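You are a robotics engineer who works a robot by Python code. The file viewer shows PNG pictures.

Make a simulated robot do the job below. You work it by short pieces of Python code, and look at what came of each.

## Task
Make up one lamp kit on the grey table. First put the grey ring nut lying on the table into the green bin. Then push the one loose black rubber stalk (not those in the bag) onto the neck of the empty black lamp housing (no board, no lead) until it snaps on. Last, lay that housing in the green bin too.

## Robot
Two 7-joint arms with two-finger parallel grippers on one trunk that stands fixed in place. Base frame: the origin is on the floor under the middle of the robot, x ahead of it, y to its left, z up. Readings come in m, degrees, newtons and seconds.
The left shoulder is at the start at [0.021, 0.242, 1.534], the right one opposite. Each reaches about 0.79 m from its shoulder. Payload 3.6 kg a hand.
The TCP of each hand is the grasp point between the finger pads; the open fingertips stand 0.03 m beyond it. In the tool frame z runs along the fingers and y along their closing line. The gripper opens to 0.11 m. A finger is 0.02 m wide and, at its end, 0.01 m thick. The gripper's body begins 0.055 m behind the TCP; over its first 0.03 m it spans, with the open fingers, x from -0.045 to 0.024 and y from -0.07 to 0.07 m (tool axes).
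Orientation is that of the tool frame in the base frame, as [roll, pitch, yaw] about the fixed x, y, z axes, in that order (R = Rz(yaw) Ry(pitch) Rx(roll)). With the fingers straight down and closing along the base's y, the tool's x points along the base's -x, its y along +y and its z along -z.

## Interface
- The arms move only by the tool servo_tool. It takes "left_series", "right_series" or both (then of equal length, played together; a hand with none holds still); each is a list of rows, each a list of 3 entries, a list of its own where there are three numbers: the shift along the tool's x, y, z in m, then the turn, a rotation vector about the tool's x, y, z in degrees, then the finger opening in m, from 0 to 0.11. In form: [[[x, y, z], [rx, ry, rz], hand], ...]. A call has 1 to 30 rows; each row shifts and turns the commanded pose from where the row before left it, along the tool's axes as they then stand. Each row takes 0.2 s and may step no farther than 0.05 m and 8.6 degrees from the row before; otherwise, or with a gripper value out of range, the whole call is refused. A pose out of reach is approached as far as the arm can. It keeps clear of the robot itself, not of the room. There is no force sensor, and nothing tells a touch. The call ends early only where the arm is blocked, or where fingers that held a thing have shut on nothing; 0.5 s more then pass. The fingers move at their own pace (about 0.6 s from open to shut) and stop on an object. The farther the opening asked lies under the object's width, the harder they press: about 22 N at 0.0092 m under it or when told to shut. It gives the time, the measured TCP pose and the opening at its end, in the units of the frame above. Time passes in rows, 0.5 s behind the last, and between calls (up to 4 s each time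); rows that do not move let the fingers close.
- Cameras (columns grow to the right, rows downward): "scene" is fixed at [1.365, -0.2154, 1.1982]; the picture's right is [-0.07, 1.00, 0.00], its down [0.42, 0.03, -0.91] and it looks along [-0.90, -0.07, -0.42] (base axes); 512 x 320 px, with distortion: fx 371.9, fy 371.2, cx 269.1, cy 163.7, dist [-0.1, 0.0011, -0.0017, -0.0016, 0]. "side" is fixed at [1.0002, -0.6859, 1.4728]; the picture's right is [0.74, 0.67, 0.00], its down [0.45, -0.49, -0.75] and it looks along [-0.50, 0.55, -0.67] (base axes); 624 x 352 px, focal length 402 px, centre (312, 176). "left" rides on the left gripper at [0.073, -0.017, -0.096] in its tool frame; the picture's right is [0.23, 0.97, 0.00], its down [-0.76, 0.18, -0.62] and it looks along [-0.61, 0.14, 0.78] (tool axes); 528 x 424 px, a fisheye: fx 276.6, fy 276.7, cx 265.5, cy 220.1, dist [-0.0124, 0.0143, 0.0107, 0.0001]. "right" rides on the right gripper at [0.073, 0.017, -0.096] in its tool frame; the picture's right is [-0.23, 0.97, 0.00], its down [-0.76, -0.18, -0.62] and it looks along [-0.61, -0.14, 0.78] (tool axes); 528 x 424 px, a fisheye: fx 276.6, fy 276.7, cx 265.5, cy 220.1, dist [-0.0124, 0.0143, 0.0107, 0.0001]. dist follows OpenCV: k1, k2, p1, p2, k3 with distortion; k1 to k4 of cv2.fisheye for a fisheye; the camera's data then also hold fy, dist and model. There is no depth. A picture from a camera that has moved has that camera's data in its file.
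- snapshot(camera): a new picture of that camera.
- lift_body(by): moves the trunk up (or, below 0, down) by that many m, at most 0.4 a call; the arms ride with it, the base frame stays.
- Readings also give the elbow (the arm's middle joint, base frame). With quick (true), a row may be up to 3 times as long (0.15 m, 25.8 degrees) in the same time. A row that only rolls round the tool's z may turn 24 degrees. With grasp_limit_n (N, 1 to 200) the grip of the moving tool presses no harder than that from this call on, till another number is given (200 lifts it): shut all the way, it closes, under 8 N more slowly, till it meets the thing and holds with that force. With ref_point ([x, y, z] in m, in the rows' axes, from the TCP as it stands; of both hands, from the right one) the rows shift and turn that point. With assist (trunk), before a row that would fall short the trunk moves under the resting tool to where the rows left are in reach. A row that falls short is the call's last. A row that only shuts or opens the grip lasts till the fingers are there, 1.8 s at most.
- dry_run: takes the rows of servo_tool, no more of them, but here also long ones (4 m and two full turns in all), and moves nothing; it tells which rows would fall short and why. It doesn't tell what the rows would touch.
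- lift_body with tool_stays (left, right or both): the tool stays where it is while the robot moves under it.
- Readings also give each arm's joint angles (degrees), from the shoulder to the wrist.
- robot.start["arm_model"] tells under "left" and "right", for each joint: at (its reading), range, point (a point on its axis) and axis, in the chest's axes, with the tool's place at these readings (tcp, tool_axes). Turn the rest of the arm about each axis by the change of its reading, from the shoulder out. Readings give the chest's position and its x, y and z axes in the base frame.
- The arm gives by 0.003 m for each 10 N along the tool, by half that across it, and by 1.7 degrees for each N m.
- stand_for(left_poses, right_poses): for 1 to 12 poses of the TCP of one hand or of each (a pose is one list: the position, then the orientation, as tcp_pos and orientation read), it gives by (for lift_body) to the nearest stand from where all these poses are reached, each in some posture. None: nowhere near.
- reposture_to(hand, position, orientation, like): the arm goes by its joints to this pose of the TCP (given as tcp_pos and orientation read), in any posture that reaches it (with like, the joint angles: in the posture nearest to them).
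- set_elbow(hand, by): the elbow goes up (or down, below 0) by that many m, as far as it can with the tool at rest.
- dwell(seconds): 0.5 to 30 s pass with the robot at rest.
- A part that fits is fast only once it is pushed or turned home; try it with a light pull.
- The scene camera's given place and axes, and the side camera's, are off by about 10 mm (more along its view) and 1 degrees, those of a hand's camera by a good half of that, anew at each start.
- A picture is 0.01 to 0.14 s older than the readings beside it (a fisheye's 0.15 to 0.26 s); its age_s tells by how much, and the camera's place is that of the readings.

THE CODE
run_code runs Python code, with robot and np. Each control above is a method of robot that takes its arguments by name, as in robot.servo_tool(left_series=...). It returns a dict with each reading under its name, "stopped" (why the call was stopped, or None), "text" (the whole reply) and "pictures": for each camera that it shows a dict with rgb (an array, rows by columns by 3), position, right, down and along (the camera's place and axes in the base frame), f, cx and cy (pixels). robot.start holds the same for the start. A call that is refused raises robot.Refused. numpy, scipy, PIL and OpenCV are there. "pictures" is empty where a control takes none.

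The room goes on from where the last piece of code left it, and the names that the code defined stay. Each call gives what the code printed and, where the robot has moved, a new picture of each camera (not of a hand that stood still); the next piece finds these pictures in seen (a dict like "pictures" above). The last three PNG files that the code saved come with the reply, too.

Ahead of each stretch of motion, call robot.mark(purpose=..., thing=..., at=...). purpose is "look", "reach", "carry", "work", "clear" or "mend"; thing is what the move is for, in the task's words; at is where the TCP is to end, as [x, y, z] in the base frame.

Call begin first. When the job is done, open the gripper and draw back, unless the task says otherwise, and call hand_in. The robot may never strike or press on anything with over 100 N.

Request:
begin()

```text
The code runs in /workdir/runs/start0.
time_s: 0.0
left_tcp_pos: [0.3473, 0.0048, 1.0856]
left_orientation: [179.9, 0.1, 179.9]
left_opening: 0.1102
left_joint angles: [16.2, -6.1, -39.5, 85.9, 51.3, -127.7, 86.3]
left_elbow: [0.1285, 0.1912, 1.2444]
right_tcp_pos: [0.2842, -0.2973, 1.0335]
right_orientation: [-180.0, 0.0, -179.8]
right_opening: 0.1098
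right_joint angles: [12.1, 52.0, -52.0, 105.4, 66.8, -85.9, 70.2]
right_elbow: [0.0847, -0.4708, 1.3326]
trunk travel left (down, up): [-0.647, 0.116]
chest position: [0.0014, -0.0, 1.5341]
chest axes: [[1.0, 0.0, -0.0034], [0.0, 1.0, 0.0002], [0.0034, -0.0002, 1.0]]
at 0 s; pictures: scene, right, left, side
```

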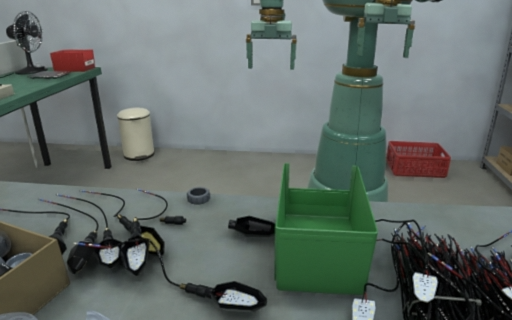

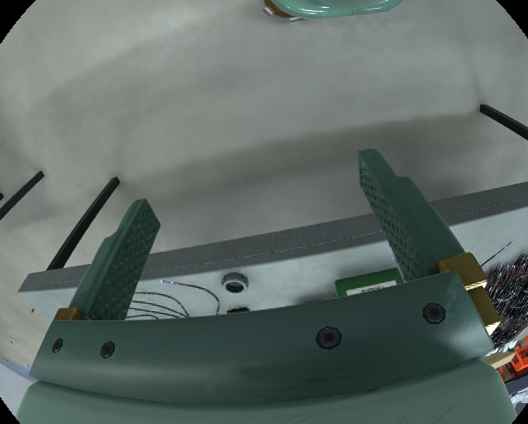

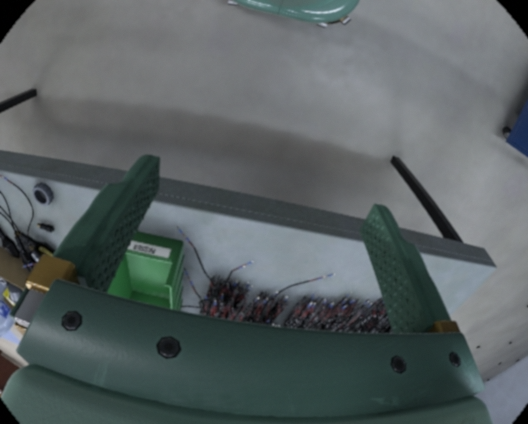

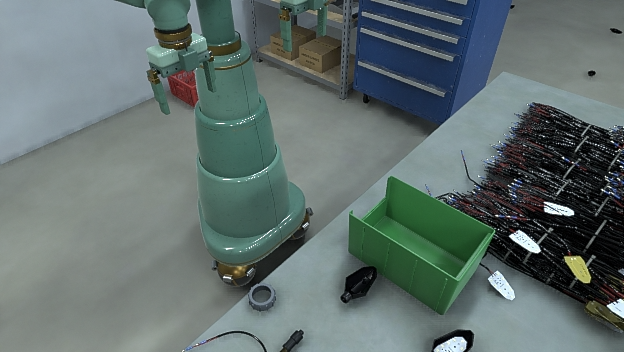

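```python
import cv2, numpy as np
from PIL import Image
S=robot.start
print({k:v for k,v in S.items() if k not in('pictures','text')})
for k,p in S['pictures'].items():
    print(k,{a:b for a,b in p.items() if a!='rgb'})
def crop(p,box,sc,name):
    im=Image.fromarray(np.asarray(p['rgb']).astype(np.uint8)).crop(box)
    im=im.resize((im.width*sc,im.height*sc),Image.BICUBIC); im.save(name)
P=S['pictures']
crop(P['scene'],(140,160,300,260),7,'a.png')
crop(P['side'],(230,240,400,352),7,'b.png')
crop(P['right'],(190,250,350,330),6,'c.png')
```

```text
{'stopped': None, 'time_s': 0.0, 'left_tcp_pos': [0.3473, 0.0048, 1.0856], 'left_orientation': [179.9, 0.1, 179.9], 'left_opening': 0.1102, 'left_joint angles': [16.2, -6.1, -39.5, 85.9, 51.3, -127.7, 86.3], 'left_elbow': [0.1285, 0.1912, 1.2444], 'right_tcp_pos': [0.2842, -0.2973, 1.0335], 'right_orientation': [-180.0, 0.0, -179.8], 'right_opening': 0.1098, 'right_joint angles': [12.1, 52.0, -52.0, 105.4, 66.8, -85.9, 70.2], 'right_elbow': [0.0847, -0.4708, 1.3326], 'trunk travel left (down, up)': [-0.647, 0.116], 'chest position': [0.0014, -0.0, 1.5341], 'chest axes': [[1.0, 0.0, -0.0034], [0.0, 1.0, 0.0002], [0.0034, -0.0002, 1.0]], 'arm_model': {'left': {'at': [16.24, -6.08, -39.47, 85.85, 51.25, -127.7, 86.26], 'range': [[-66.0, 170.0], [-23.0, 147.0], [-147.0, 147.0], [2.0, 144.0], [-164.0, 164.0], [-164.0, 164.0], [-172.0, 172.0]], 'point': [[0.0196, 0.1739, 0.0002], [0.0196, 0.242, 0.0002], [0.0457, 0.2321, -0.0891], [0.1275, 0.1905, -0.2894], [0.2023, 0.1299, -0.2983], [0.3474, 0.005, -0.257], [0.3475, 0.0049, -0.312]], 'axis': [[0.0, -1.0, 0.0002], [0.96, 0.0, 0.28], [-0.2784, 0.106, 0.9546], [-0.6331, -0.7676, -0.0994], [-0.7405, 0.6381, -0.211], [-0.8658, -0.0563, 0.4973], [-0.0033, 0.0003, 1.0]], 'slides': [False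, False, False, False, False, False, False], 'tcp': [0.348, 0.0049, -0.447], 'tool_axes': [[-1.0, 0.0, -0.0033], [0.0, 1.0, -0.0003], [0.0033, -0.0003, -1.0]]}, 'right': {'at': [12.06, 51.99, -52.04, 105.36, 66.81, -85.88, 70.16], 'range': [[-66.0, 170.0], [-23.0, 147.0], [-147.0, 147.0], [2.0, 144.0], [-164.0, 164.0], [-164.0, 164.0], [-172.0, 172.0]], 'point': [[0.0196, -0.1734, 0.0003], [0.0196, -0.2414, 0.0003], [0.0317, -0.3152, -0.0561], [0.0811, -0.4731, -0.2015], [0.1522, -0.4292, -0.25], [0.2837, -0.2966, -0.3092], [0.2839, -0.2967, -0.3642]], 'axis': [[0.0, -1.0, 0.0002], [-0.9779, 0.0, -0.2091], [0.1288, -0.788, -0.6021], [0.6697, -0.3787, 0.6388], [0.6711, 0.6769, -0.3023], [0.8171, -0.293, -0.4965], [0.0041, -0.0014, -1.0]], 'slides': [False, False, False, False, False, False, False], 'tcp': [0.2844, -0.2969, -0.4992], 'tool_axes': [[-1.0, -0.002, -0.004], [-0.002, 1.0, -0.0014], [0.0041, -0.0014, -1.0]]}}}
scene {'position': array([ 1.365 , -0.2154,  1.1982]), 'right': array([-0.0743,  0.9972,  0.    ]), 'down': array([ 0.4212,  0.0314, -0.9064]), 'along': array([-0.9039, -0.0673, -0.4224]), 'f': 371.9, 'cx': 269.1, 'cy': 163.7, 'fy': 371.2, 'dist': array([-0.1   ,  0.0011, -0.0017, -0.0016,  0.    ]), 'model': 'radial', 'age_s': 0.041}
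right {'position': array([ 0.2127, -0.2801,  1.1296]), 'right': array([ 2.249e-01,  9.744e-01, -6.000e-04]), 'down': array([ 0.7611, -0.1753,  0.6244]), 'along': array([ 0.6083, -0.1409, -0.7811]), 'f': 276.6, 'cx': 265.5, 'cy': 220.1, 'fy': 276.7, 'dist': array([-0.0124,  0.0143,  0.0107,  0.0001]), 'model': 'fisheye', 'age_s': 0.167}
left {'position': array([ 0.2746, -0.0131,  1.1824]), 'right': array([-2.267e-01,  9.740e-01,  6.000e-04]), 'down': array([0.7622, 0.1769, 0.6227]), 'along': array([ 0.6064,  0.1416, -0.7824]), 'f': 276.6, 'cx': 265.5, 'cy': 220.1, 'fy': 276.7, 'dist': array([-0.0124,  0.0143,  0.0107,  0.0001]), 'model': 'fisheye', 'age_s': 0.189}
side {'position': array([ 1.0002, -0.6859,  1.4728]), 'right': array([0.7408, 0.6717, 0.    ]), 'down': array([ 0.4476, -0.4937, -0.7456]), 'along': array([-0.5008,  0.5523, -0.6664]), 'f': 401.6, 'cx': 312.0, 'cy': 176.0, 'age_s': 0.03}
at 0 s; pictures: a.png, b.png, c.png
```

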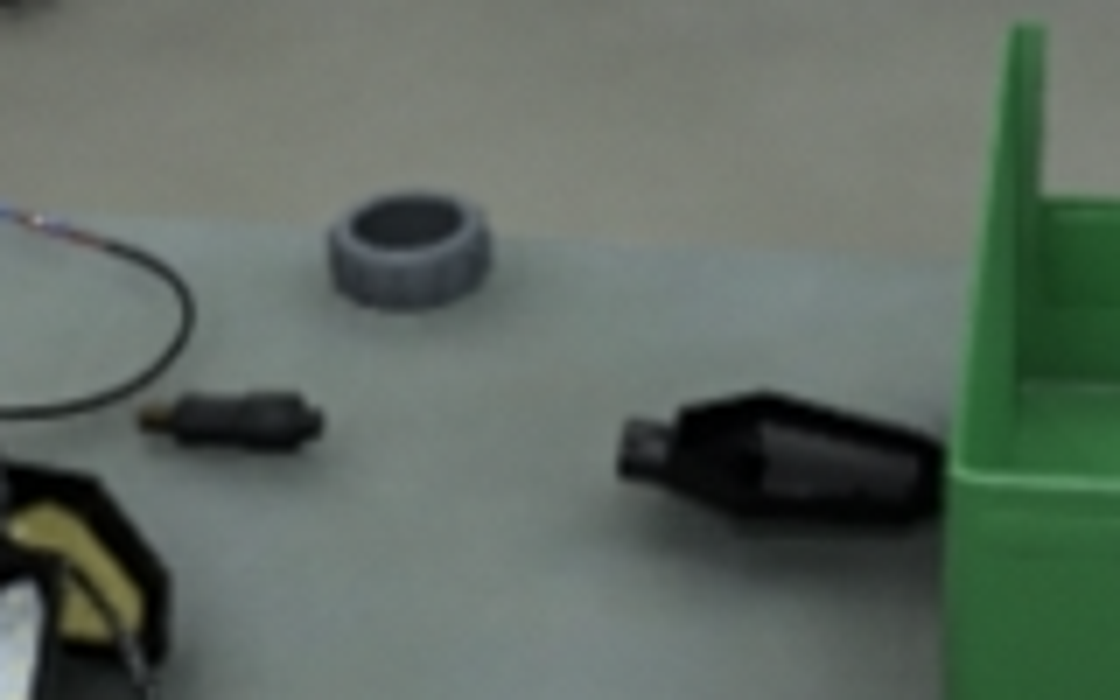

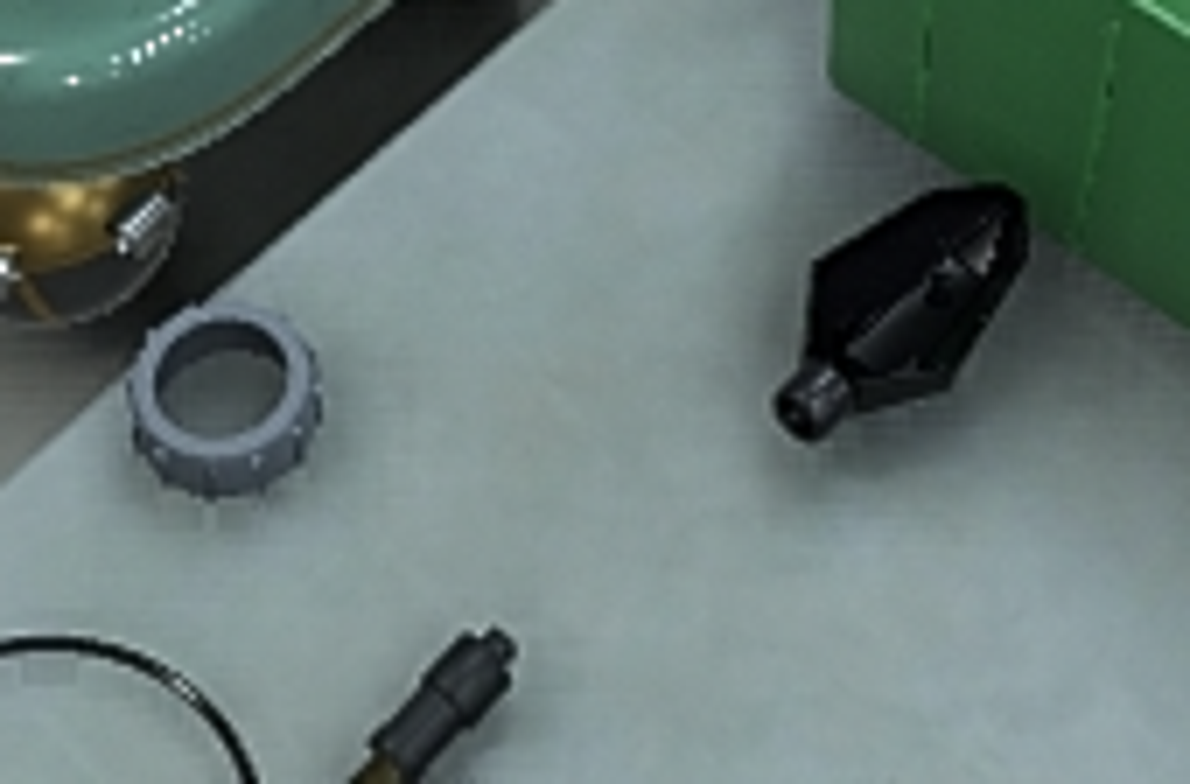

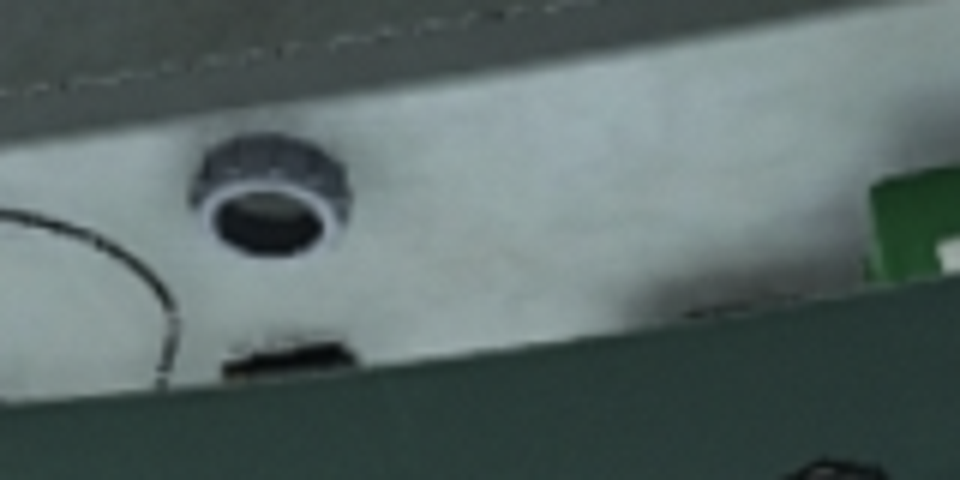

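```python
from scipy.spatial.transform import Rotation as Rot
def Kof(p): return np.array([[p['f'],0,p['cx']],[0,p.get('fy',p['f']),p['cy']],[0,0,1.]])
def Rof(p): return np.array([p['right'],p['down'],p['along']]).T
def ray(p,uv):
    K=Kof(p); pt=np.array([[uv]],float)
    m=p.get('model')
    if m=='fisheye': n=cv2.fisheye.undistortPoints(pt,K,np.array(p['dist'],float))[0,0]
    elif m=='radial': n=cv2.undistortPoints(pt,K,np.array(p['dist'],float))[0,0]
    else: n=(pt[0,0]-[p['cx'],p['cy']])/p['f']
    d=Rof(p)@np.array([n[0],n[1],1]); return np.array(p['position'],float),d/np.linalg.norm(d)
def proj(p,X):
    X=np.atleast_2d(np.array(X,float)); c=(X-p['position'])@Rof(p); K=Kof(p); m=p.get('model')
    if m=='fisheye': return cv2.fisheye.projectPoints(c[:,None,:],np.zeros(3),np.zeros(3),K,np.array(p['dist'],float))[0][:,0]
    d=np.array(p['dist'],float) if m=='radial' else np.zeros(5)
    return cv2.projectPoints(c[:,None,:],np.zeros(3),np.zeros(3),K,d)[0][:,0]
def tri(obs):
    A=np.zeros((3,3));b=np.zeros(3);rs=[]
    for p,uv in obs:
        o,d=ray(p,uv);M=np.eye(3)-np.outer(d,d);A+=M;b+=M@o;rs.append((o,M))
    X=np.linalg.solve(A,b); return X,[round(float(np.linalg.norm(M@(X-o))),4) for o,M in rs]
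def onz(p,uv,z):
    o,d=ray(p,uv); return o+d*(z-o[2])/d[2]
np.set_printoptions(precision=4,suppress=True,linewidth=150)
sc=lambda x,y:(140+x/7-.5,160+y/7-.5)
sd=lambda x,y:(230+x/7-.5,240+y/7-.5)
rt=lambda x,y:(190+x/6-.5,250+y/6-.5)
print('nut top',tri([(P['scene'],sc(407,222)),(P['side'],sd(222,380)),(P['right'],rt(268,222))]))
print('nut top',tri([(P['scene'],sc(407,222)),(P['side'],sd(222,380))]))
print('stalk tip',tri([(P['scene'],sc(322,422)),(P['side'],sd(503,638))]))
print('stalk rear',tri([(P['scene'],sc(175,420)),(P['side'],sd(393,758))]))
print('neck end',tri([(P['scene'],sc(625,448)),(P['side'],sd(800,415))]))
crop(P['scene'],(260,150,400,310),6,'a.png')
crop(P['side'],(335,165,510,325),6,'b.png')
crop(P['left'],(0,160,220,320),5,'c.png')
```

```text
nut top (array([ 0.6373, -0.4373,  0.7835]), [0.0038, 0.0033, 0.0065])
nut top (array([ 0.6385, -0.4338,  0.7829]), [0.0008, 0.0008])
stalk tip (array([ 0.745 , -0.4333,  0.7753]), [0.0008, 0.0008])
stalk rear (array([ 0.7472, -0.476 ,  0.7757]), [0.0003, 0.0003])
neck end (array([ 0.7667, -0.3382,  0.7874]), [0.0007, 0.0007])
at 0 s; pictures: a.png, b.png, c.png
```

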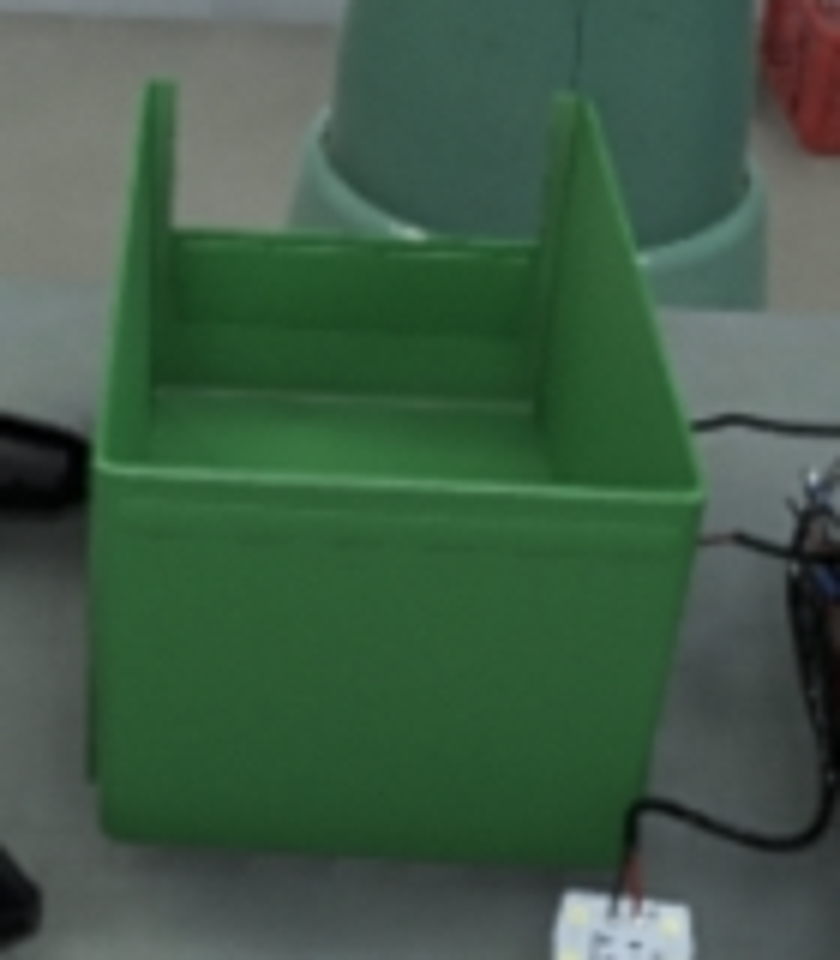

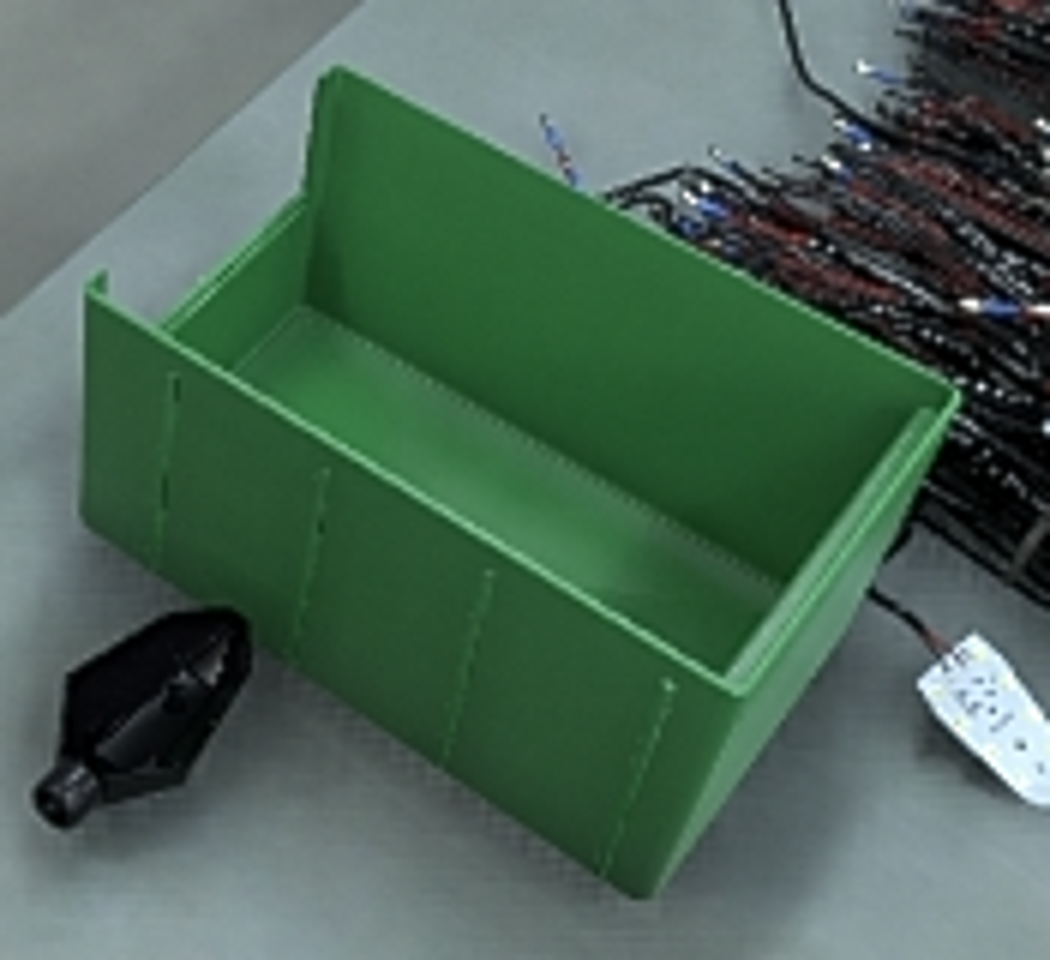

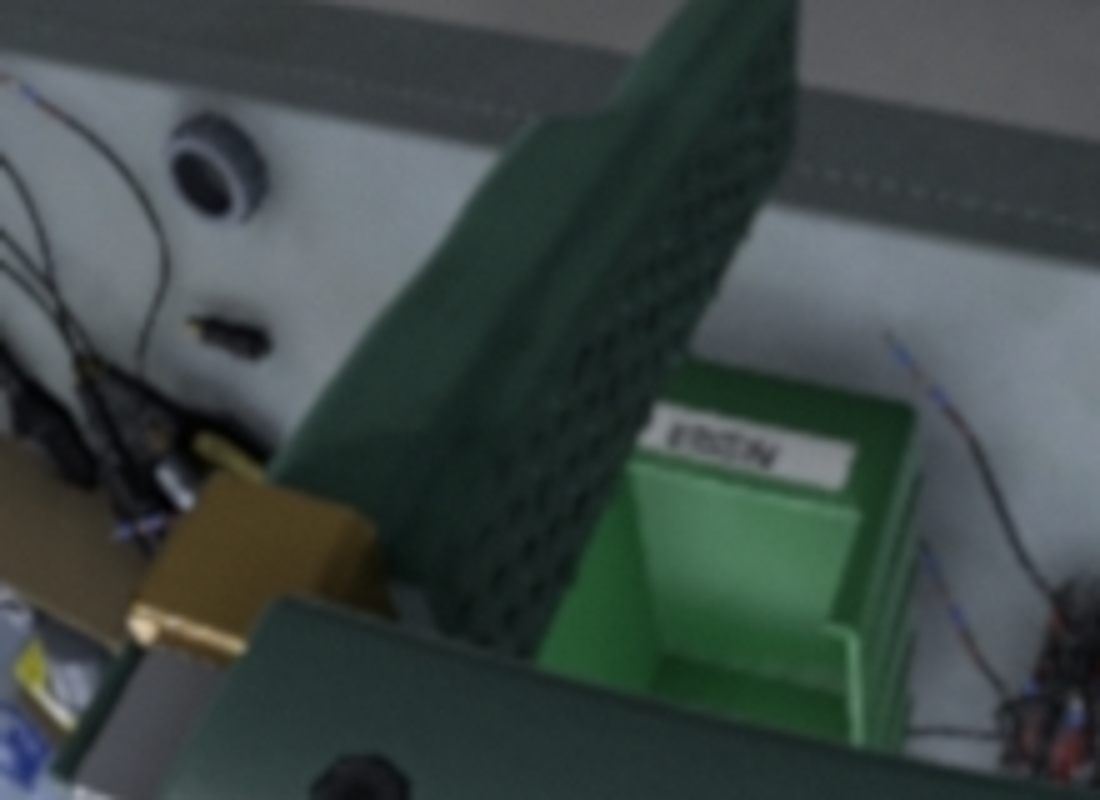

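```python
sc2=lambda x,y:(260+x/6-.5,150+y/6-.5)
sd2=lambda x,y:(335+x/6-.5,165+y/6-.5)
lf=lambda x,y:(x/5-.5,160+y/5-.5)
for n,a,b in [('top near-right',(150,80),(90,290)),('top near-left',(585,92),(337,68)),('top far-right',(100,465),(738,692)),('top far-left',(702,494),(958,395)),('bottom far right',(105,838),(645,897)),('floor near left',(535,403),(303,307))]:
    print(n,tri([(P['scene'],sc2(*a)),(P['side'],sd2(*b))]))
print('near left top w/ left',tri([(P['scene'],sc2(585,92)),(P['side'],sd2(337,68)),(P['left'],lf(853,632))]))
print('nut w/ left',tri([(P['scene'],sc(407,222)),(P['side'],sd(222,380)),(P['left'],lf(203,182))]))
print('nut hands',tri([(P['right'],rt(268,222)),(P['left'],lf(203,182))]))
print('housing corners')
print(tri([(P['scene'],sc(765,392)),(P['side'],sd(815,262))]))
for uv in [(815,262),(950,385),(1000,185),(1028,215),(930,195),(805,350),(855,395)]:
    print(uv,onz(P['side'],sd(*uv),0.80))
for uv in [(135,385),(310,385),(222,303),(222,455)]:
    print(uv,onz(P['side'],sd(*uv),0.783))
for k in ['scene','side']:
    Image.fromarray(P[k]['rgb']).resize((P[k]['rgb'].shape[1]*3,P[k]['rgb'].shape[0]*3),Image.BICUBIC).save(k+'.png')
```

```text
top near-right (array([ 0.69  , -0.2337,  0.8871]), [0.0016, 0.0016])
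top near-left (array([ 0.6895, -0.0891,  0.8882]), [0.0025, 0.0025])
top far-right (array([ 0.9223, -0.237 ,  0.8929]), [0.0017, 0.0017])
top far-left (array([ 0.9228, -0.0931,  0.8927]), [0.0034, 0.0034])
bottom far right (array([ 0.9206, -0.2337,  0.7731]), [0.0029, 0.0029])
floor near left (array([ 0.6963, -0.0953,  0.7703]), [0.0026, 0.0026])
near left top w/ left (array([ 0.69  , -0.0911,  0.889 ]), [0.0025, 0.0034, 0.0026])
nut w/ left (array([ 0.634 , -0.4362,  0.7812]), [0.0017, 0.0047, 0.0058])
nut hands (array([ 0.6323, -0.4419,  0.7842]), [0.0026, 0.0026])
housing corners
(array([ 0.7418, -0.3012,  0.7926]), [0.0017, 0.0017])
(815, 262) [ 0.7435 -0.3037  0.8   ]
(950, 385) [ 0.7948 -0.3097  0.8   ]
(1000, 185) [ 0.7667 -0.2478  0.8   ]
(1028, 215) [ 0.7786 -0.2508  0.8   ]
(930, 195) [ 0.7539 -0.264   0.8   ]
(805, 350) [ 0.7591 -0.3276  0.8   ]
(855, 395) [ 0.7777 -0.3293  0.8   ]
(135, 385) [ 0.6225 -0.4517  0.783 ]
(310, 385) [ 0.6584 -0.4192  0.783 ]
(222, 303) [ 0.6209 -0.4178  0.783 ]
(222, 455) [ 0.6562 -0.4501  0.783 ]
at 0 s; pictures: scene.png, side.png
```

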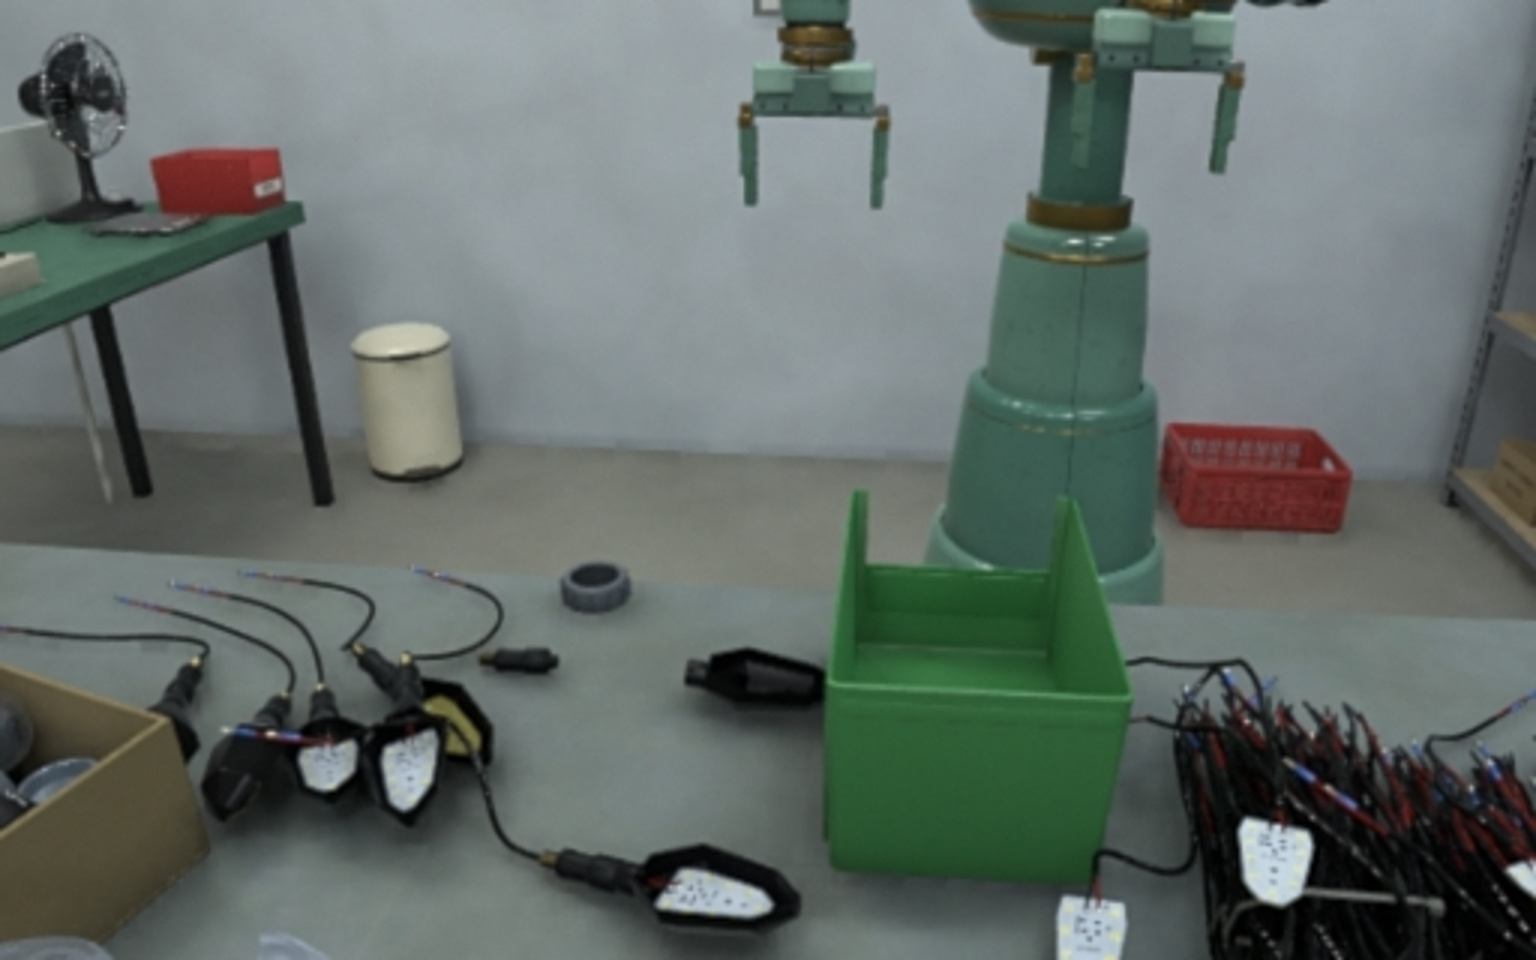

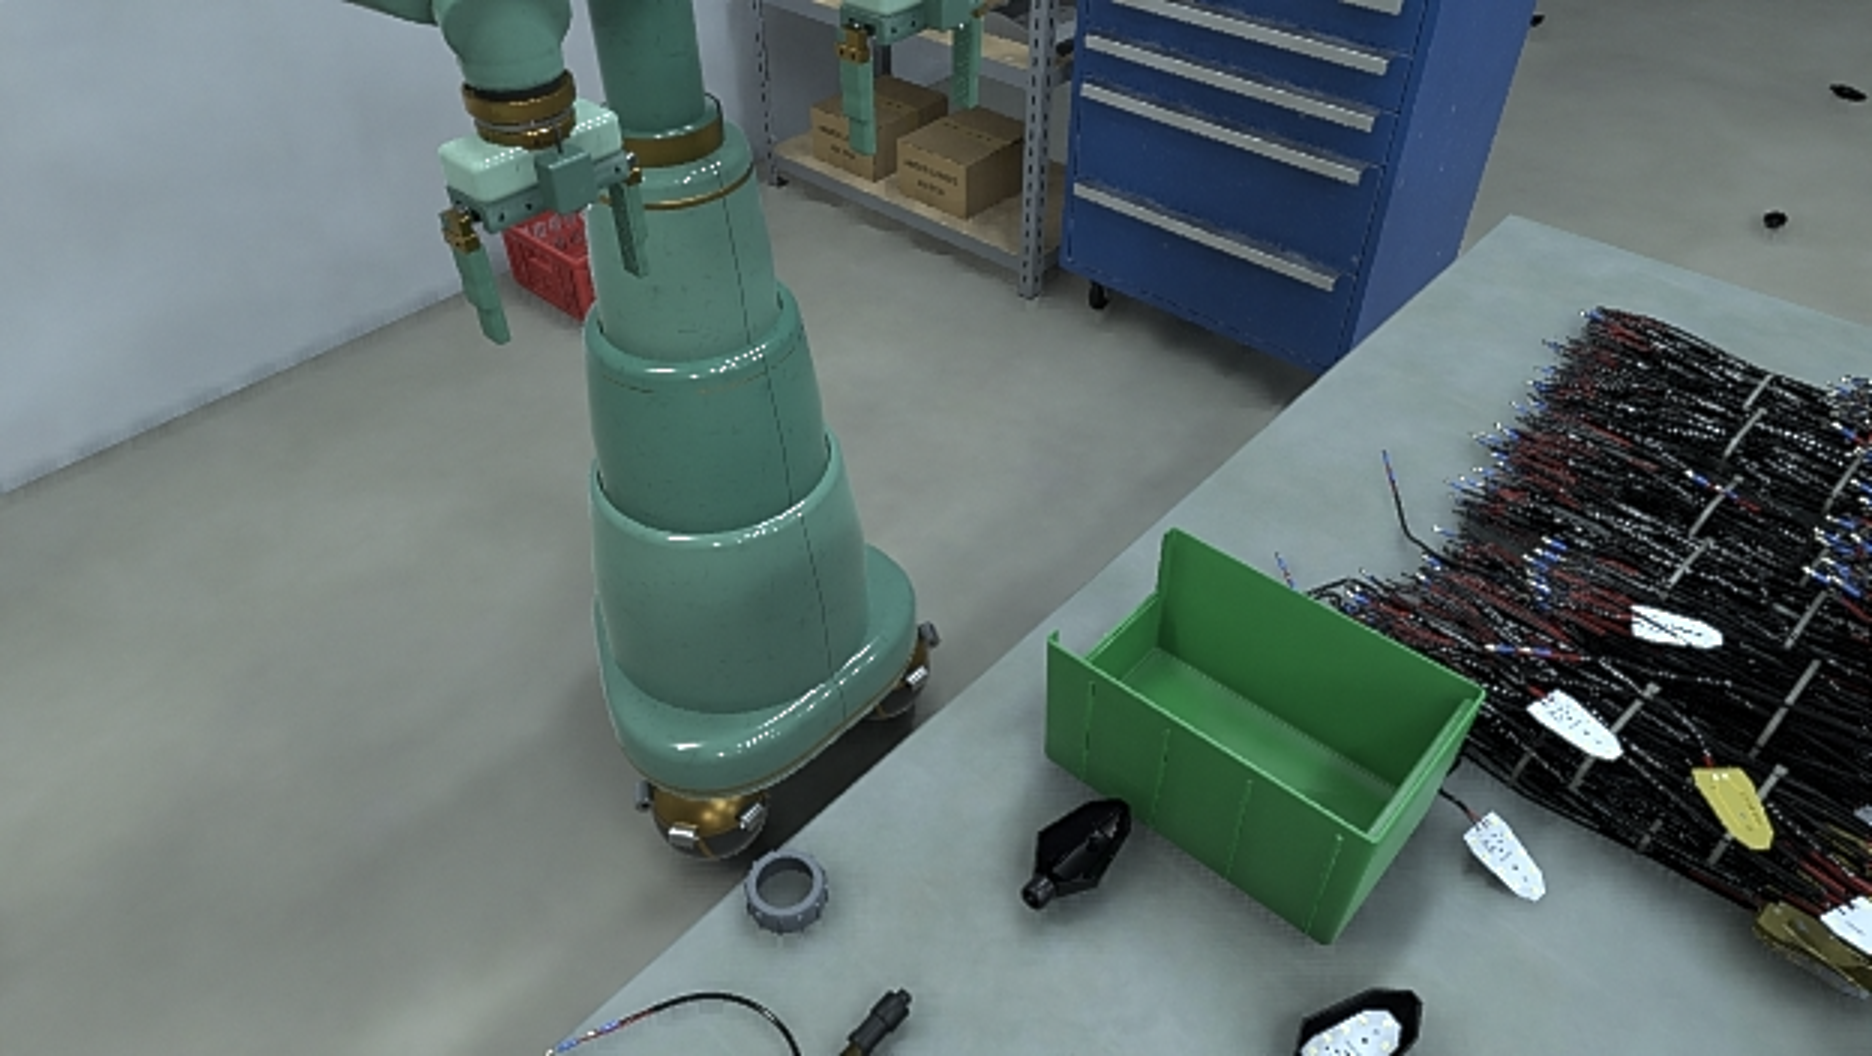

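```python
def RR(o): return Rot.from_euler('xyz',o,degrees=True).as_matrix()
def EE(R): return [float(v) for v in Rot.from_matrix(R).as_euler('xyz',degrees=True)]
def rv(ax,deg): ax=np.array(ax,float); return Rot.from_rotvec(ax/np.linalg.norm(ax)*np.radians(deg)).as_matrix()
R0=np.diag([-1.,1,-1])
def pose(p,R): return [float(v) for v in p]+EE(R)
def sf(l=None,r=None):
    kw={}
    if l: kw['left_poses']=l
    if r: kw['right_poses']=r
    try:
        o=robot.stand_for(**kw); return o['text']
    except robot.Refused as e: return 'REF '+str(e)
Z=[0,0,1];X=[1,0,0];Y=[0,1,0]
print('nut',sf(r=[pose([.637,-.436,.797],R0)]))
print('bin',sf(r=[pose([.78,-.163,.81],R0)]))
print('bin90',sf(r=[pose([.78,-.163,.81],rv(Z,90)@R0)]))
print('stalk',sf(r=[pose([.746,-.455,.797],rv(Z,90)@R0)]))
print('stalk tilt',sf(r=[pose([.746,-.465,.797],rv(X,35)@rv(Z,90)@R0)]))
print((rv(X,35)@rv(Z,90)@R0))
for yaw in (90,-90):
  for t in (0,-15):
    print('L housing',yaw,t,sf(l=[pose([.77,-.30,.80],rv(X,t)@rv(Z,yaw)@R0)]))
  print('R housing',yaw,sf(r=[pose([.77,-.30,.80],rv(Z,yaw)@R0)]))
  print('L stalk',yaw,sf(l=[pose([.746,-.455,.80],rv(Z,yaw)@R0)]))
  print('L stalk tilt',yaw,sf(l=[pose([.746,-.445,.80],rv(X,-40)@rv(Z,yaw)@R0)]))
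```

```text
nut by: -0.6
bin by: None
bin90 by: None
stalk by: None
stalk tilt by: None
[[-0.     -1.      0.    ]
 [-0.8192  0.      0.5736]
 [-0.5736  0.     -0.8192]]
L housing 90 0 by: None
L housing 90 -15 by: None
R housing 90 by: None
L stalk 90 by: None
L stalk tilt 90 by: None
L housing -90 0 by: None
L housing -90 -15 by: None
R housing -90 by: None
L stalk -90 by: None
L stalk tilt -90 by: None
at 0 s; pictures: scene, side
```

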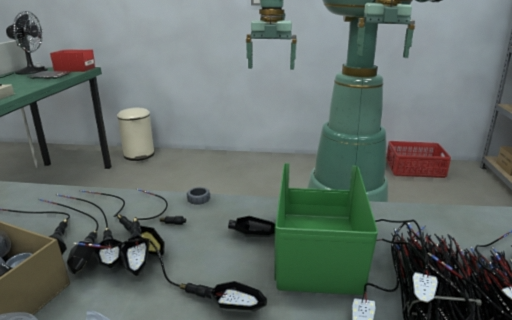

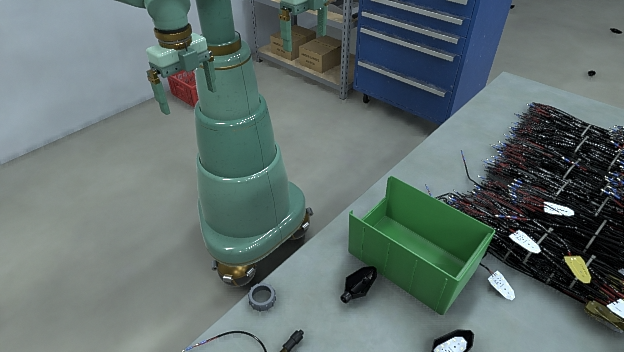

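```python
def lean(deg,az=0): # fingers lean outward toward azimuth az
    return rv(Z,az)@rv(Y,-deg)@rv(Z,-az)
import time
t0=time.time()
for n,p in [('nut',[.637,-.436,.79]),('bin',[.76,-.163,.81]),('stalk',[.746,-.455,.785]),('housing',[.77,-.30,.79])]:
    for h in 'rl':
        sh=np.array([.021,-.242 if h=='r' else .242])
        az=np.degrees(np.arctan2(p[1]-sh[1],p[0]-sh[0]))
        for yaw in (0,90):
            print(n,h,yaw,[ (t,sf(**{h:[pose(p,lean(t,az)@rv(Z,yaw)@R0)]})[4:]) for t in (0,10,20,30,40,50,60,75)])
print(time.time()-t0)
for x in (.55,.58,.6,.62,.64,.66,.68,.70,.72,.74):
    print(x,sf(r=[pose([x,-.242,.8],R0)]),sf(r=[pose([x,-.242,.7],R0)]),sf(r=[pose([x,-.242,.9],R0)]))
```

```text
nut r 0 [(0, '-0.6'), (10, '-0.6'), (20, '-0.5'), (30, '-0.5'), (40, '-0.5'), (50, '-0.4'), (60, '-0.4'), (75, '-0.5')]
nut r 90 [(0, '-0.6'), (10, '-0.6'), (20, '-0.5'), (30, '-0.5'), (40, '-0.5'), (50, '-0.4'), (60, '-0.4'), (75, '-0.5')]
nut l 0 [(0, 'None'), (10, 'None'), (20, 'None'), (30, 'None'), (40, 'None'), (50, 'None'), (60, 'None'), (75, 'None')]
nut l 90 [(0, 'None'), (10, 'None'), (20, 'None'), (30, 'None'), (40, 'None'), (50, 'None'), (60, 'None'), (75, 'None')]
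bin r 0 [(0, 'None'), (10, '-0.6'), (20, '-0.6'), (30, '-0.6'), (40, '-0.6'), (50, '-0.6'), (60, '-0.5'), (75, '-0.5')]
bin r 90 [(0, 'None'), (10, '-0.6'), (20, '-0.6'), (30, '-0.6'), (40, '-0.6'), (50, '-0.6'), (60, '-0.5'), (75, '-0.5')]
bin l 0 [(0, 'None'), (10, 'None'), (20, 'None'), (30, 'None'), (40, 'None'), (50, '-0.6'), (60, '-0.6'), (75, '-0.6')]
bin l 90 [(0, 'None'), (10, 'None'), (20, 'None'), (30, 'None'), (40, 'None'), (50, '-0.6'), (60, '-0.6'), (75, '-0.6')]
stalk r 0 [(0, 'None'), (10, 'None'), (20, '-0.6'), (30, '-0.6'), (40, '-0.6'), (50, '-0.6'), (60, '-0.6'), (75, '-0.6')]
stalk r 90 [(0, 'None'), (10, 'None'), (20, '-0.6'), (30, '-0.6'), (40, '-0.6'), (50, '-0.6'), (60, '-0.6'), (75, '-0.6')]
stalk l 0 [(0, 'None'), (10, 'None'), (20, 'None'), (30, 'None'), (40, 'None'), (50, 'None'), (60, 'None'), (75, 'None')]
stalk l 90 [(0, 'None'), (10, 'None'), (20, 'None'), (30, 'None'), (40, 'None'), (50, 'None'), (60, 'None'), (75, 'None')]
housing r 0 [(0, 'None'), (10, '-0.6'), (20, '-0.6'), (30, '-0.6'), (40, '-0.6'), (50, '-0.6'), (60, '-0.6'), (75, '-0.6')]
housing r 90 [(0, 'None'), (10, '-0.6'), (20, '-0.6'), (30, '-0.6'), (40, '-0.6'), (50, '-0.6'), (60, '-0.6'), (75, '-0.6')]
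housing l 0 [(0, 'None'), (10, 'None'), (20, 'None'), (30, 'None'), (40, 'None'), (50, 'None'), (60, 'None'), (75, 'None')]
housing l 90 [(0, 'None'), (10, 'None'), (20, 'None'), (30, 'None'), (40, 'None'), (50, 'None'), (60, 'None'), (75, 'None')]
15.188226222991943
0.55 by: -0.4 by: -0.5 by: -0.4
0.58 by: -0.5 by: -0.5 by: -0.5
0.6 by: -0.5 by: -0.5 by: -0.5
0.62 by: -0.6 by: -0.6 by: -0.6
0.64 by: -0.6 by: -0.6 by: -0.6
0.66 by: -0.6 by: -0.6 by: -0.6
0.68 by: -0.6 by: -0.6 by: -0.6
0.7 by: -0.6 by: -0.6 by: -0.6
0.72 by: -0.6 by: -0.6 by: -0.6
0.74 by: -0.6 by: -0.6 by: None
at 0 s; pictures: scene, side
```

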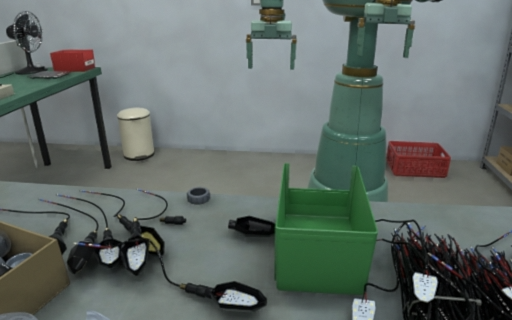

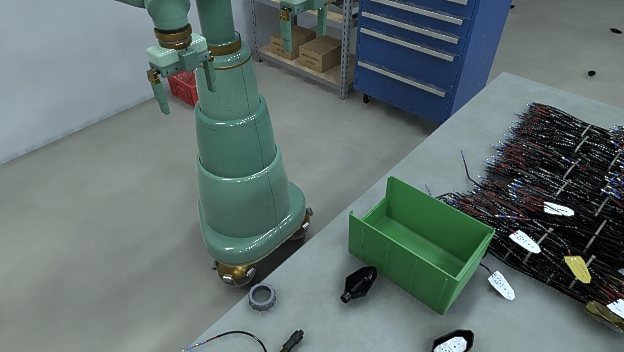

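```python
from scipy.spatial.transform import Slerp
ST=dict(S); LOG=[]
def upd(o):
    for k,v in o.items():
        if k not in('pictures','text'): ST[k]=v
    return o
def cur(h): return np.array(ST[h+'_tcp_pos'],float),RR(ST[h+'_orientation'])
OPEN={'left':0.11,'right':0.11}
def show():
    for k in ST:
        if k!='arm_model' and k not in('pictures','text'): print(k,ST[k])
def grab(tag,cams=('right','left','scene','side')):
    d={'tag':tag,'left_T':cur('left'),'right_T':cur('right'),'left_o':ST['left_opening'],'right_o':ST['right_opening']}
    for c in cams:
        o=robot.snapshot(camera=c); d[c]=o['pictures'][c]
    LOG.append(d); return d
LOG.append({'tag':'start','left_T':cur('left'),'right_T':cur('right'),'left_o':ST['left_opening'],'right_o':ST['right_opening'],**P})
def dense(h,wps,blend=0.25,start=None):
    p0,Rs=start if start is not None else cur(h)
    ps=[p0]+[np.array(w[0],float) for w in wps]; Rl=[Rs]+[w[1] for w in wps]; os_=[OPEN[h]]+[w[2] for w in wps]
    L=[max(np.linalg.norm(ps[i+1]-ps[i])/0.05,np.degrees(Rot.from_matrix(Rl[i].T@Rl[i+1]).magnitude())/8.6,1e-3) for i in range(len(wps))]
    s=np.r_[0,np.cumsum(L)]; sl=Slerp(s,Rot.from_matrix(Rl)); ps=np.array(ps)
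    def lin(u): return np.array([np.interp(u,s,ps[:,k]) for k in range(3)]),sl(min(max(u,0),s[-1]))
    def f(u):
        p,r=lin(u)
        for i in range(1,len(wps)):
            b=min(L[i-1],L[i])*blend
            if abs(u-s[i])<b:
                t=(u-s[i]+b)/(2*b);(pa,ra),(pb,rb),(pc,rc)=lin(s[i]-b),lin(s[i]),lin(s[i]+b)
                p=(1-t)**2*pa+2*t*(1-t)*pb+t*t*pc
                r=rb*Rot.from_rotvec((1-t)**2*(rb.inv()*ra).as_rotvec()+t*t*(rb.inv()*rc).as_rotvec())
        return p,r.as_matrix(),float(np.interp(u,s,os_))
    return f,s[-1]
def prof(n):
    k=min(3,max(1,n//3)); w=np.array([min(1,(i+1)/(k+1),(n-i)/(k+1)) for i in range(n)]); return np.r_[0,np.cumsum(w)/w.sum()]
def plan(left=None,right=None,speed=0.8,blend=0.35,n=None,starts={}):
    fs={h:dense(h,w,blend,starts.get(h)) for h,w in (('left',left),('right',right)) if w}
    Lm=max(v[1] for v in fs.values())
    if n is None:
        n=1
        while np.diff(prof(n)).max()*Lm>speed: n+=1
    out={}
    for h,(f,L) in fs.items():
        q=[f(u*L) for u in prof(n)]; rows=[]
        for a,b in zip(q[:-1],q[1:]):
            rows.append([[float(v) for v in a[1].T@(b[0]-a[0])],[float(v) for v in np.degrees(Rot.from_matrix(a[1].T@b[1]).as_rotvec())],round(min(.11,max(0,b[2])),4)])
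        out[h+'_series']=rows
    return out
def run(pl,**kw):
    o=upd(robot.servo_tool(**pl,**kw))
    for k,v in pl.items(): OPEN[k.split('_')[0]]=v[-1][2]
    print(o['text']); return o
def dry(pl):
    print('rows',[len(v) for v in pl.values()]); o=robot.dry_run(**pl); print(o['text']); return o
def frames(az,phi):
    a=rv(Z,az)@np.array([1.,0,0]); b=rv(Z,az+90)@np.array([1.,0,0]); c,s=np.cos(np.radians(phi)),np.sin(np.radians(phi)); z=np.array([0,0,1.])
    f=-z*c+b*s; xl=-(b*c+z*s)
    RL=np.array([xl,np.cross(a,xl),a]).T; RRt=np.array([-a,np.cross(f,-a),f]).T
    return RL,RRt
RLw,_=frames(-45,40)
Rn=lean(25)@R0
pl=plan(left=[([.64,.06,1.247],RLw,.04)],right=[([.578,-.438,1.147],Rn,.075)])
o=dry(pl)
print(RLw)
```

```text
rows [17, 17]
every row is in reach
[[-0.5417  0.4545  0.7071]
 [-0.5417  0.4545 -0.7071]
 [-0.6428 -0.766   0.    ]]
at 0 s; pictures: scene, side
```

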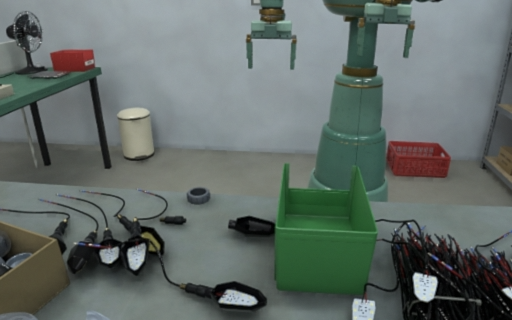

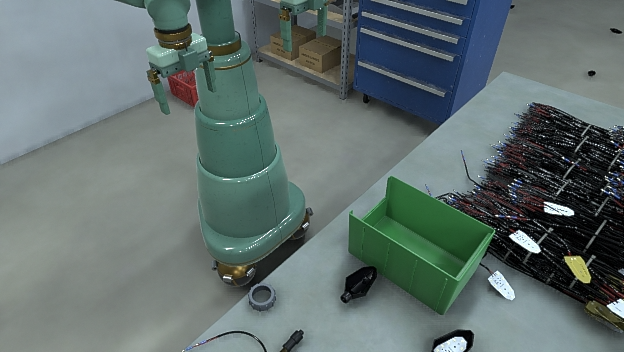

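```python
RLh,RRh=frames(-45,40)
print(sf(l=[pose([.64,.06,1.0],RLw),pose([.70,-.12,.99],RLh)],r=[pose([.625,-.438,.80],Rn),pose([.72,-.16,1.0],RRh)]))
print(sf(r=[pose([.87,-.163,.805],lean(30)@R0)]))
robot.mark(purpose='reach',thing='grey ring nut',at=[.578,-.438,.90])
o=run(pl)
g=grab('fwd')
```

```text
by: -0.6
by: None
time_s: 4.0
left_tcp_pos: [0.6416, 0.0604, 1.2452]
left_orientation: [-90.1, 40.1, -135.2]
left_opening: 0.041
left_joint angles: [35.4, 0.2, -11.9, 51.4, 113.1, -41.8, -35.9]
left_elbow: [0.2211, 0.239, 1.296]
right_tcp_pos: [0.5779, -0.4378, 1.1469]
right_orientation: [179.7, 24.9, 179.7]
right_opening: 0.0739
right_joint angles: [44.5, 39.7, -39.9, 55.5, 71.3, -69.0, 22.2]
right_elbow: [0.2136, -0.4258, 1.3716]
left joints allow a turn about the tool's z of: [140.0, -230.0]
right joints allow a turn about the tool's z of: [230.0, -190.0]
trunk travel left (down, up): [-0.647, 0.116]
chest position: [0.0015, -0.0, 1.5341]
chest axes: [[1.0, 0.0, -0.0034], [0.0, 1.0, 0.0002], [0.0034, -0.0002, 1.0]]
at 4 s; pictures: scene, right, left, side
```

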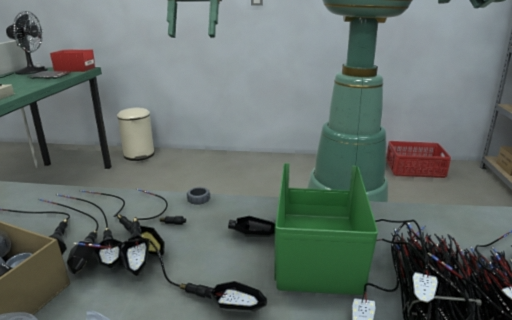

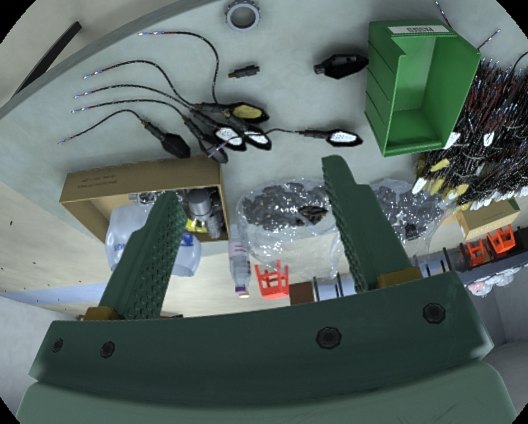

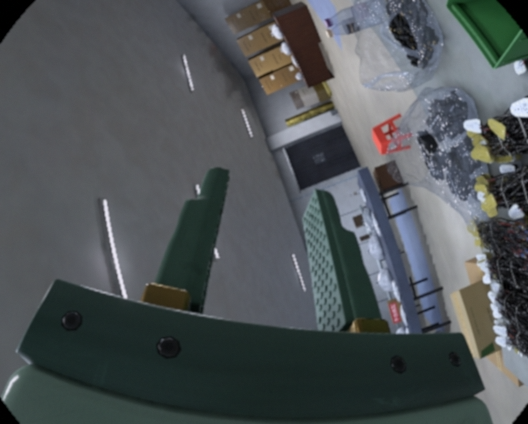

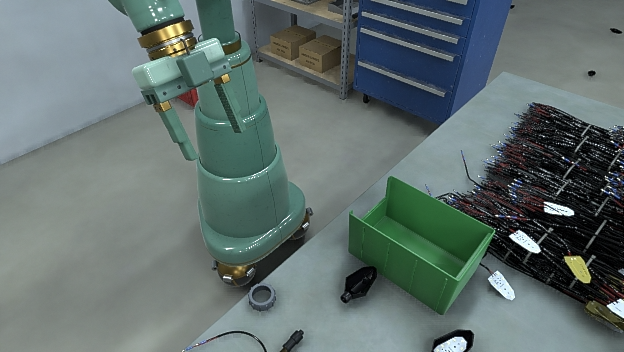

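```python
o=upd(robot.lift_body(by=-0.247)); print(o['text'])
g=grab('low1')
```

```text
time_s: 7.6
left_tcp_pos: [0.6418, 0.06, 0.9997]
left_orientation: [-90.1, 40.1, -135.2]
left_opening: 0.041
left_joint angles: [32.6, -2.5, -5.7, 62.4, 101.0, -45.1, -26.8]
left_elbow: [0.2231, 0.2232, 1.0277]
right_tcp_pos: [0.5775, -0.4385, 0.9003]
right_orientation: [179.7, 24.9, 179.7]
right_opening: 0.0739
right_joint angles: [39.6, 40.4, -28.3, 65.5, 67.3, -75.3, 25.2]
right_elbow: [0.2125, -0.4305, 1.1005]
trunk travel left (down, up): [-0.4, 0.363]
chest position: [0.0259, 0.0007, 1.2867]
chest axes: [[0.9973, 0.0, -0.073], [0.0, 1.0, 0.0002], [0.073, -0.0002, 0.9973]]
at 8 s; pictures: scene, right, left, side
```

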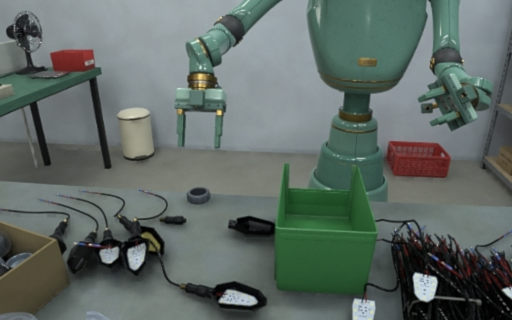

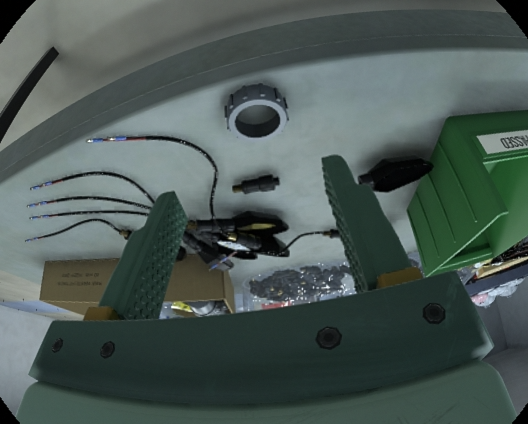

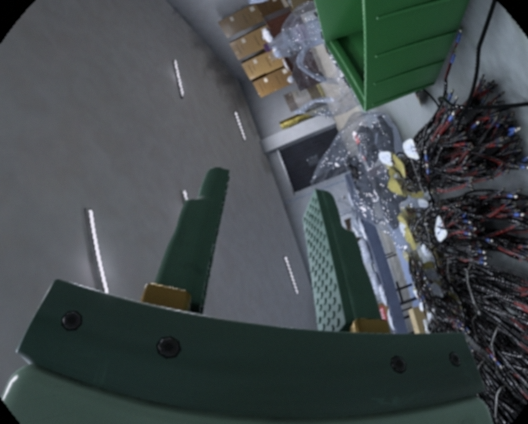

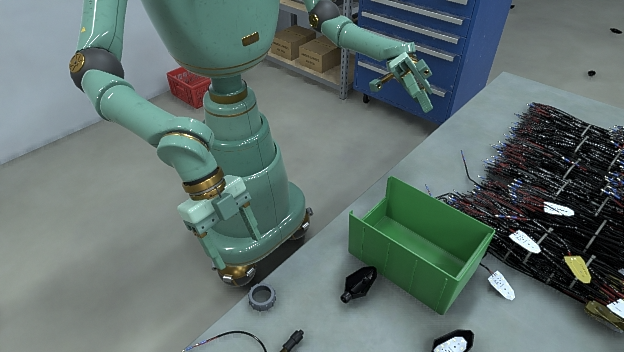

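```python
R90=rv(Z,90)@R0
print('stalk',sf(r=[pose([.746,-.445,.797],R90)]))
print('housing',sf(r=[pose([.77,-.305,.80],R90)]))
for x in (.74,.76,.78,.80,.82): print('bin',x,sf(r=[pose([x,-.163,.805],R0)]))
for t in (25,35):
  for x in (.83,.85,.87,.89): print('bin lean',t,x,sf(r=[pose([x,-.163,.805],lean(t)@R0)]))
print(sf(l=[pose([.64,.06,1.0],RLw),pose([.70,-.12,.99],RLh)],r=[pose([.746,-.445,.797],R90),pose([.72,-.16,1.0],RRh)]))
crop(LOG[2]['right'],(200,70,320,210),7,'a.png')
crop(LOG[1]['right'],(210,0,390,100),7,'b.png')
crop(LOG[2]['right'],(340,100,528,290),5,'c.png')
```

```text
stalk by: None
housing by: None
bin 0.74 by: -0.4
bin 0.76 by: None
bin 0.78 by: None
bin 0.8 by: None
bin 0.82 by: None
bin lean 25 0.83 by: -0.4
bin lean 25 0.85 by: None
bin lean 25 0.87 by: None
bin lean 25 0.89 by: None
bin lean 35 0.83 by: -0.4
bin lean 35 0.85 by: -0.4
bin lean 35 0.87 by: -0.4
bin lean 35 0.89 by: None
by: None
at 8 s; pictures: scene, side, a.png, b.png, c.png
```

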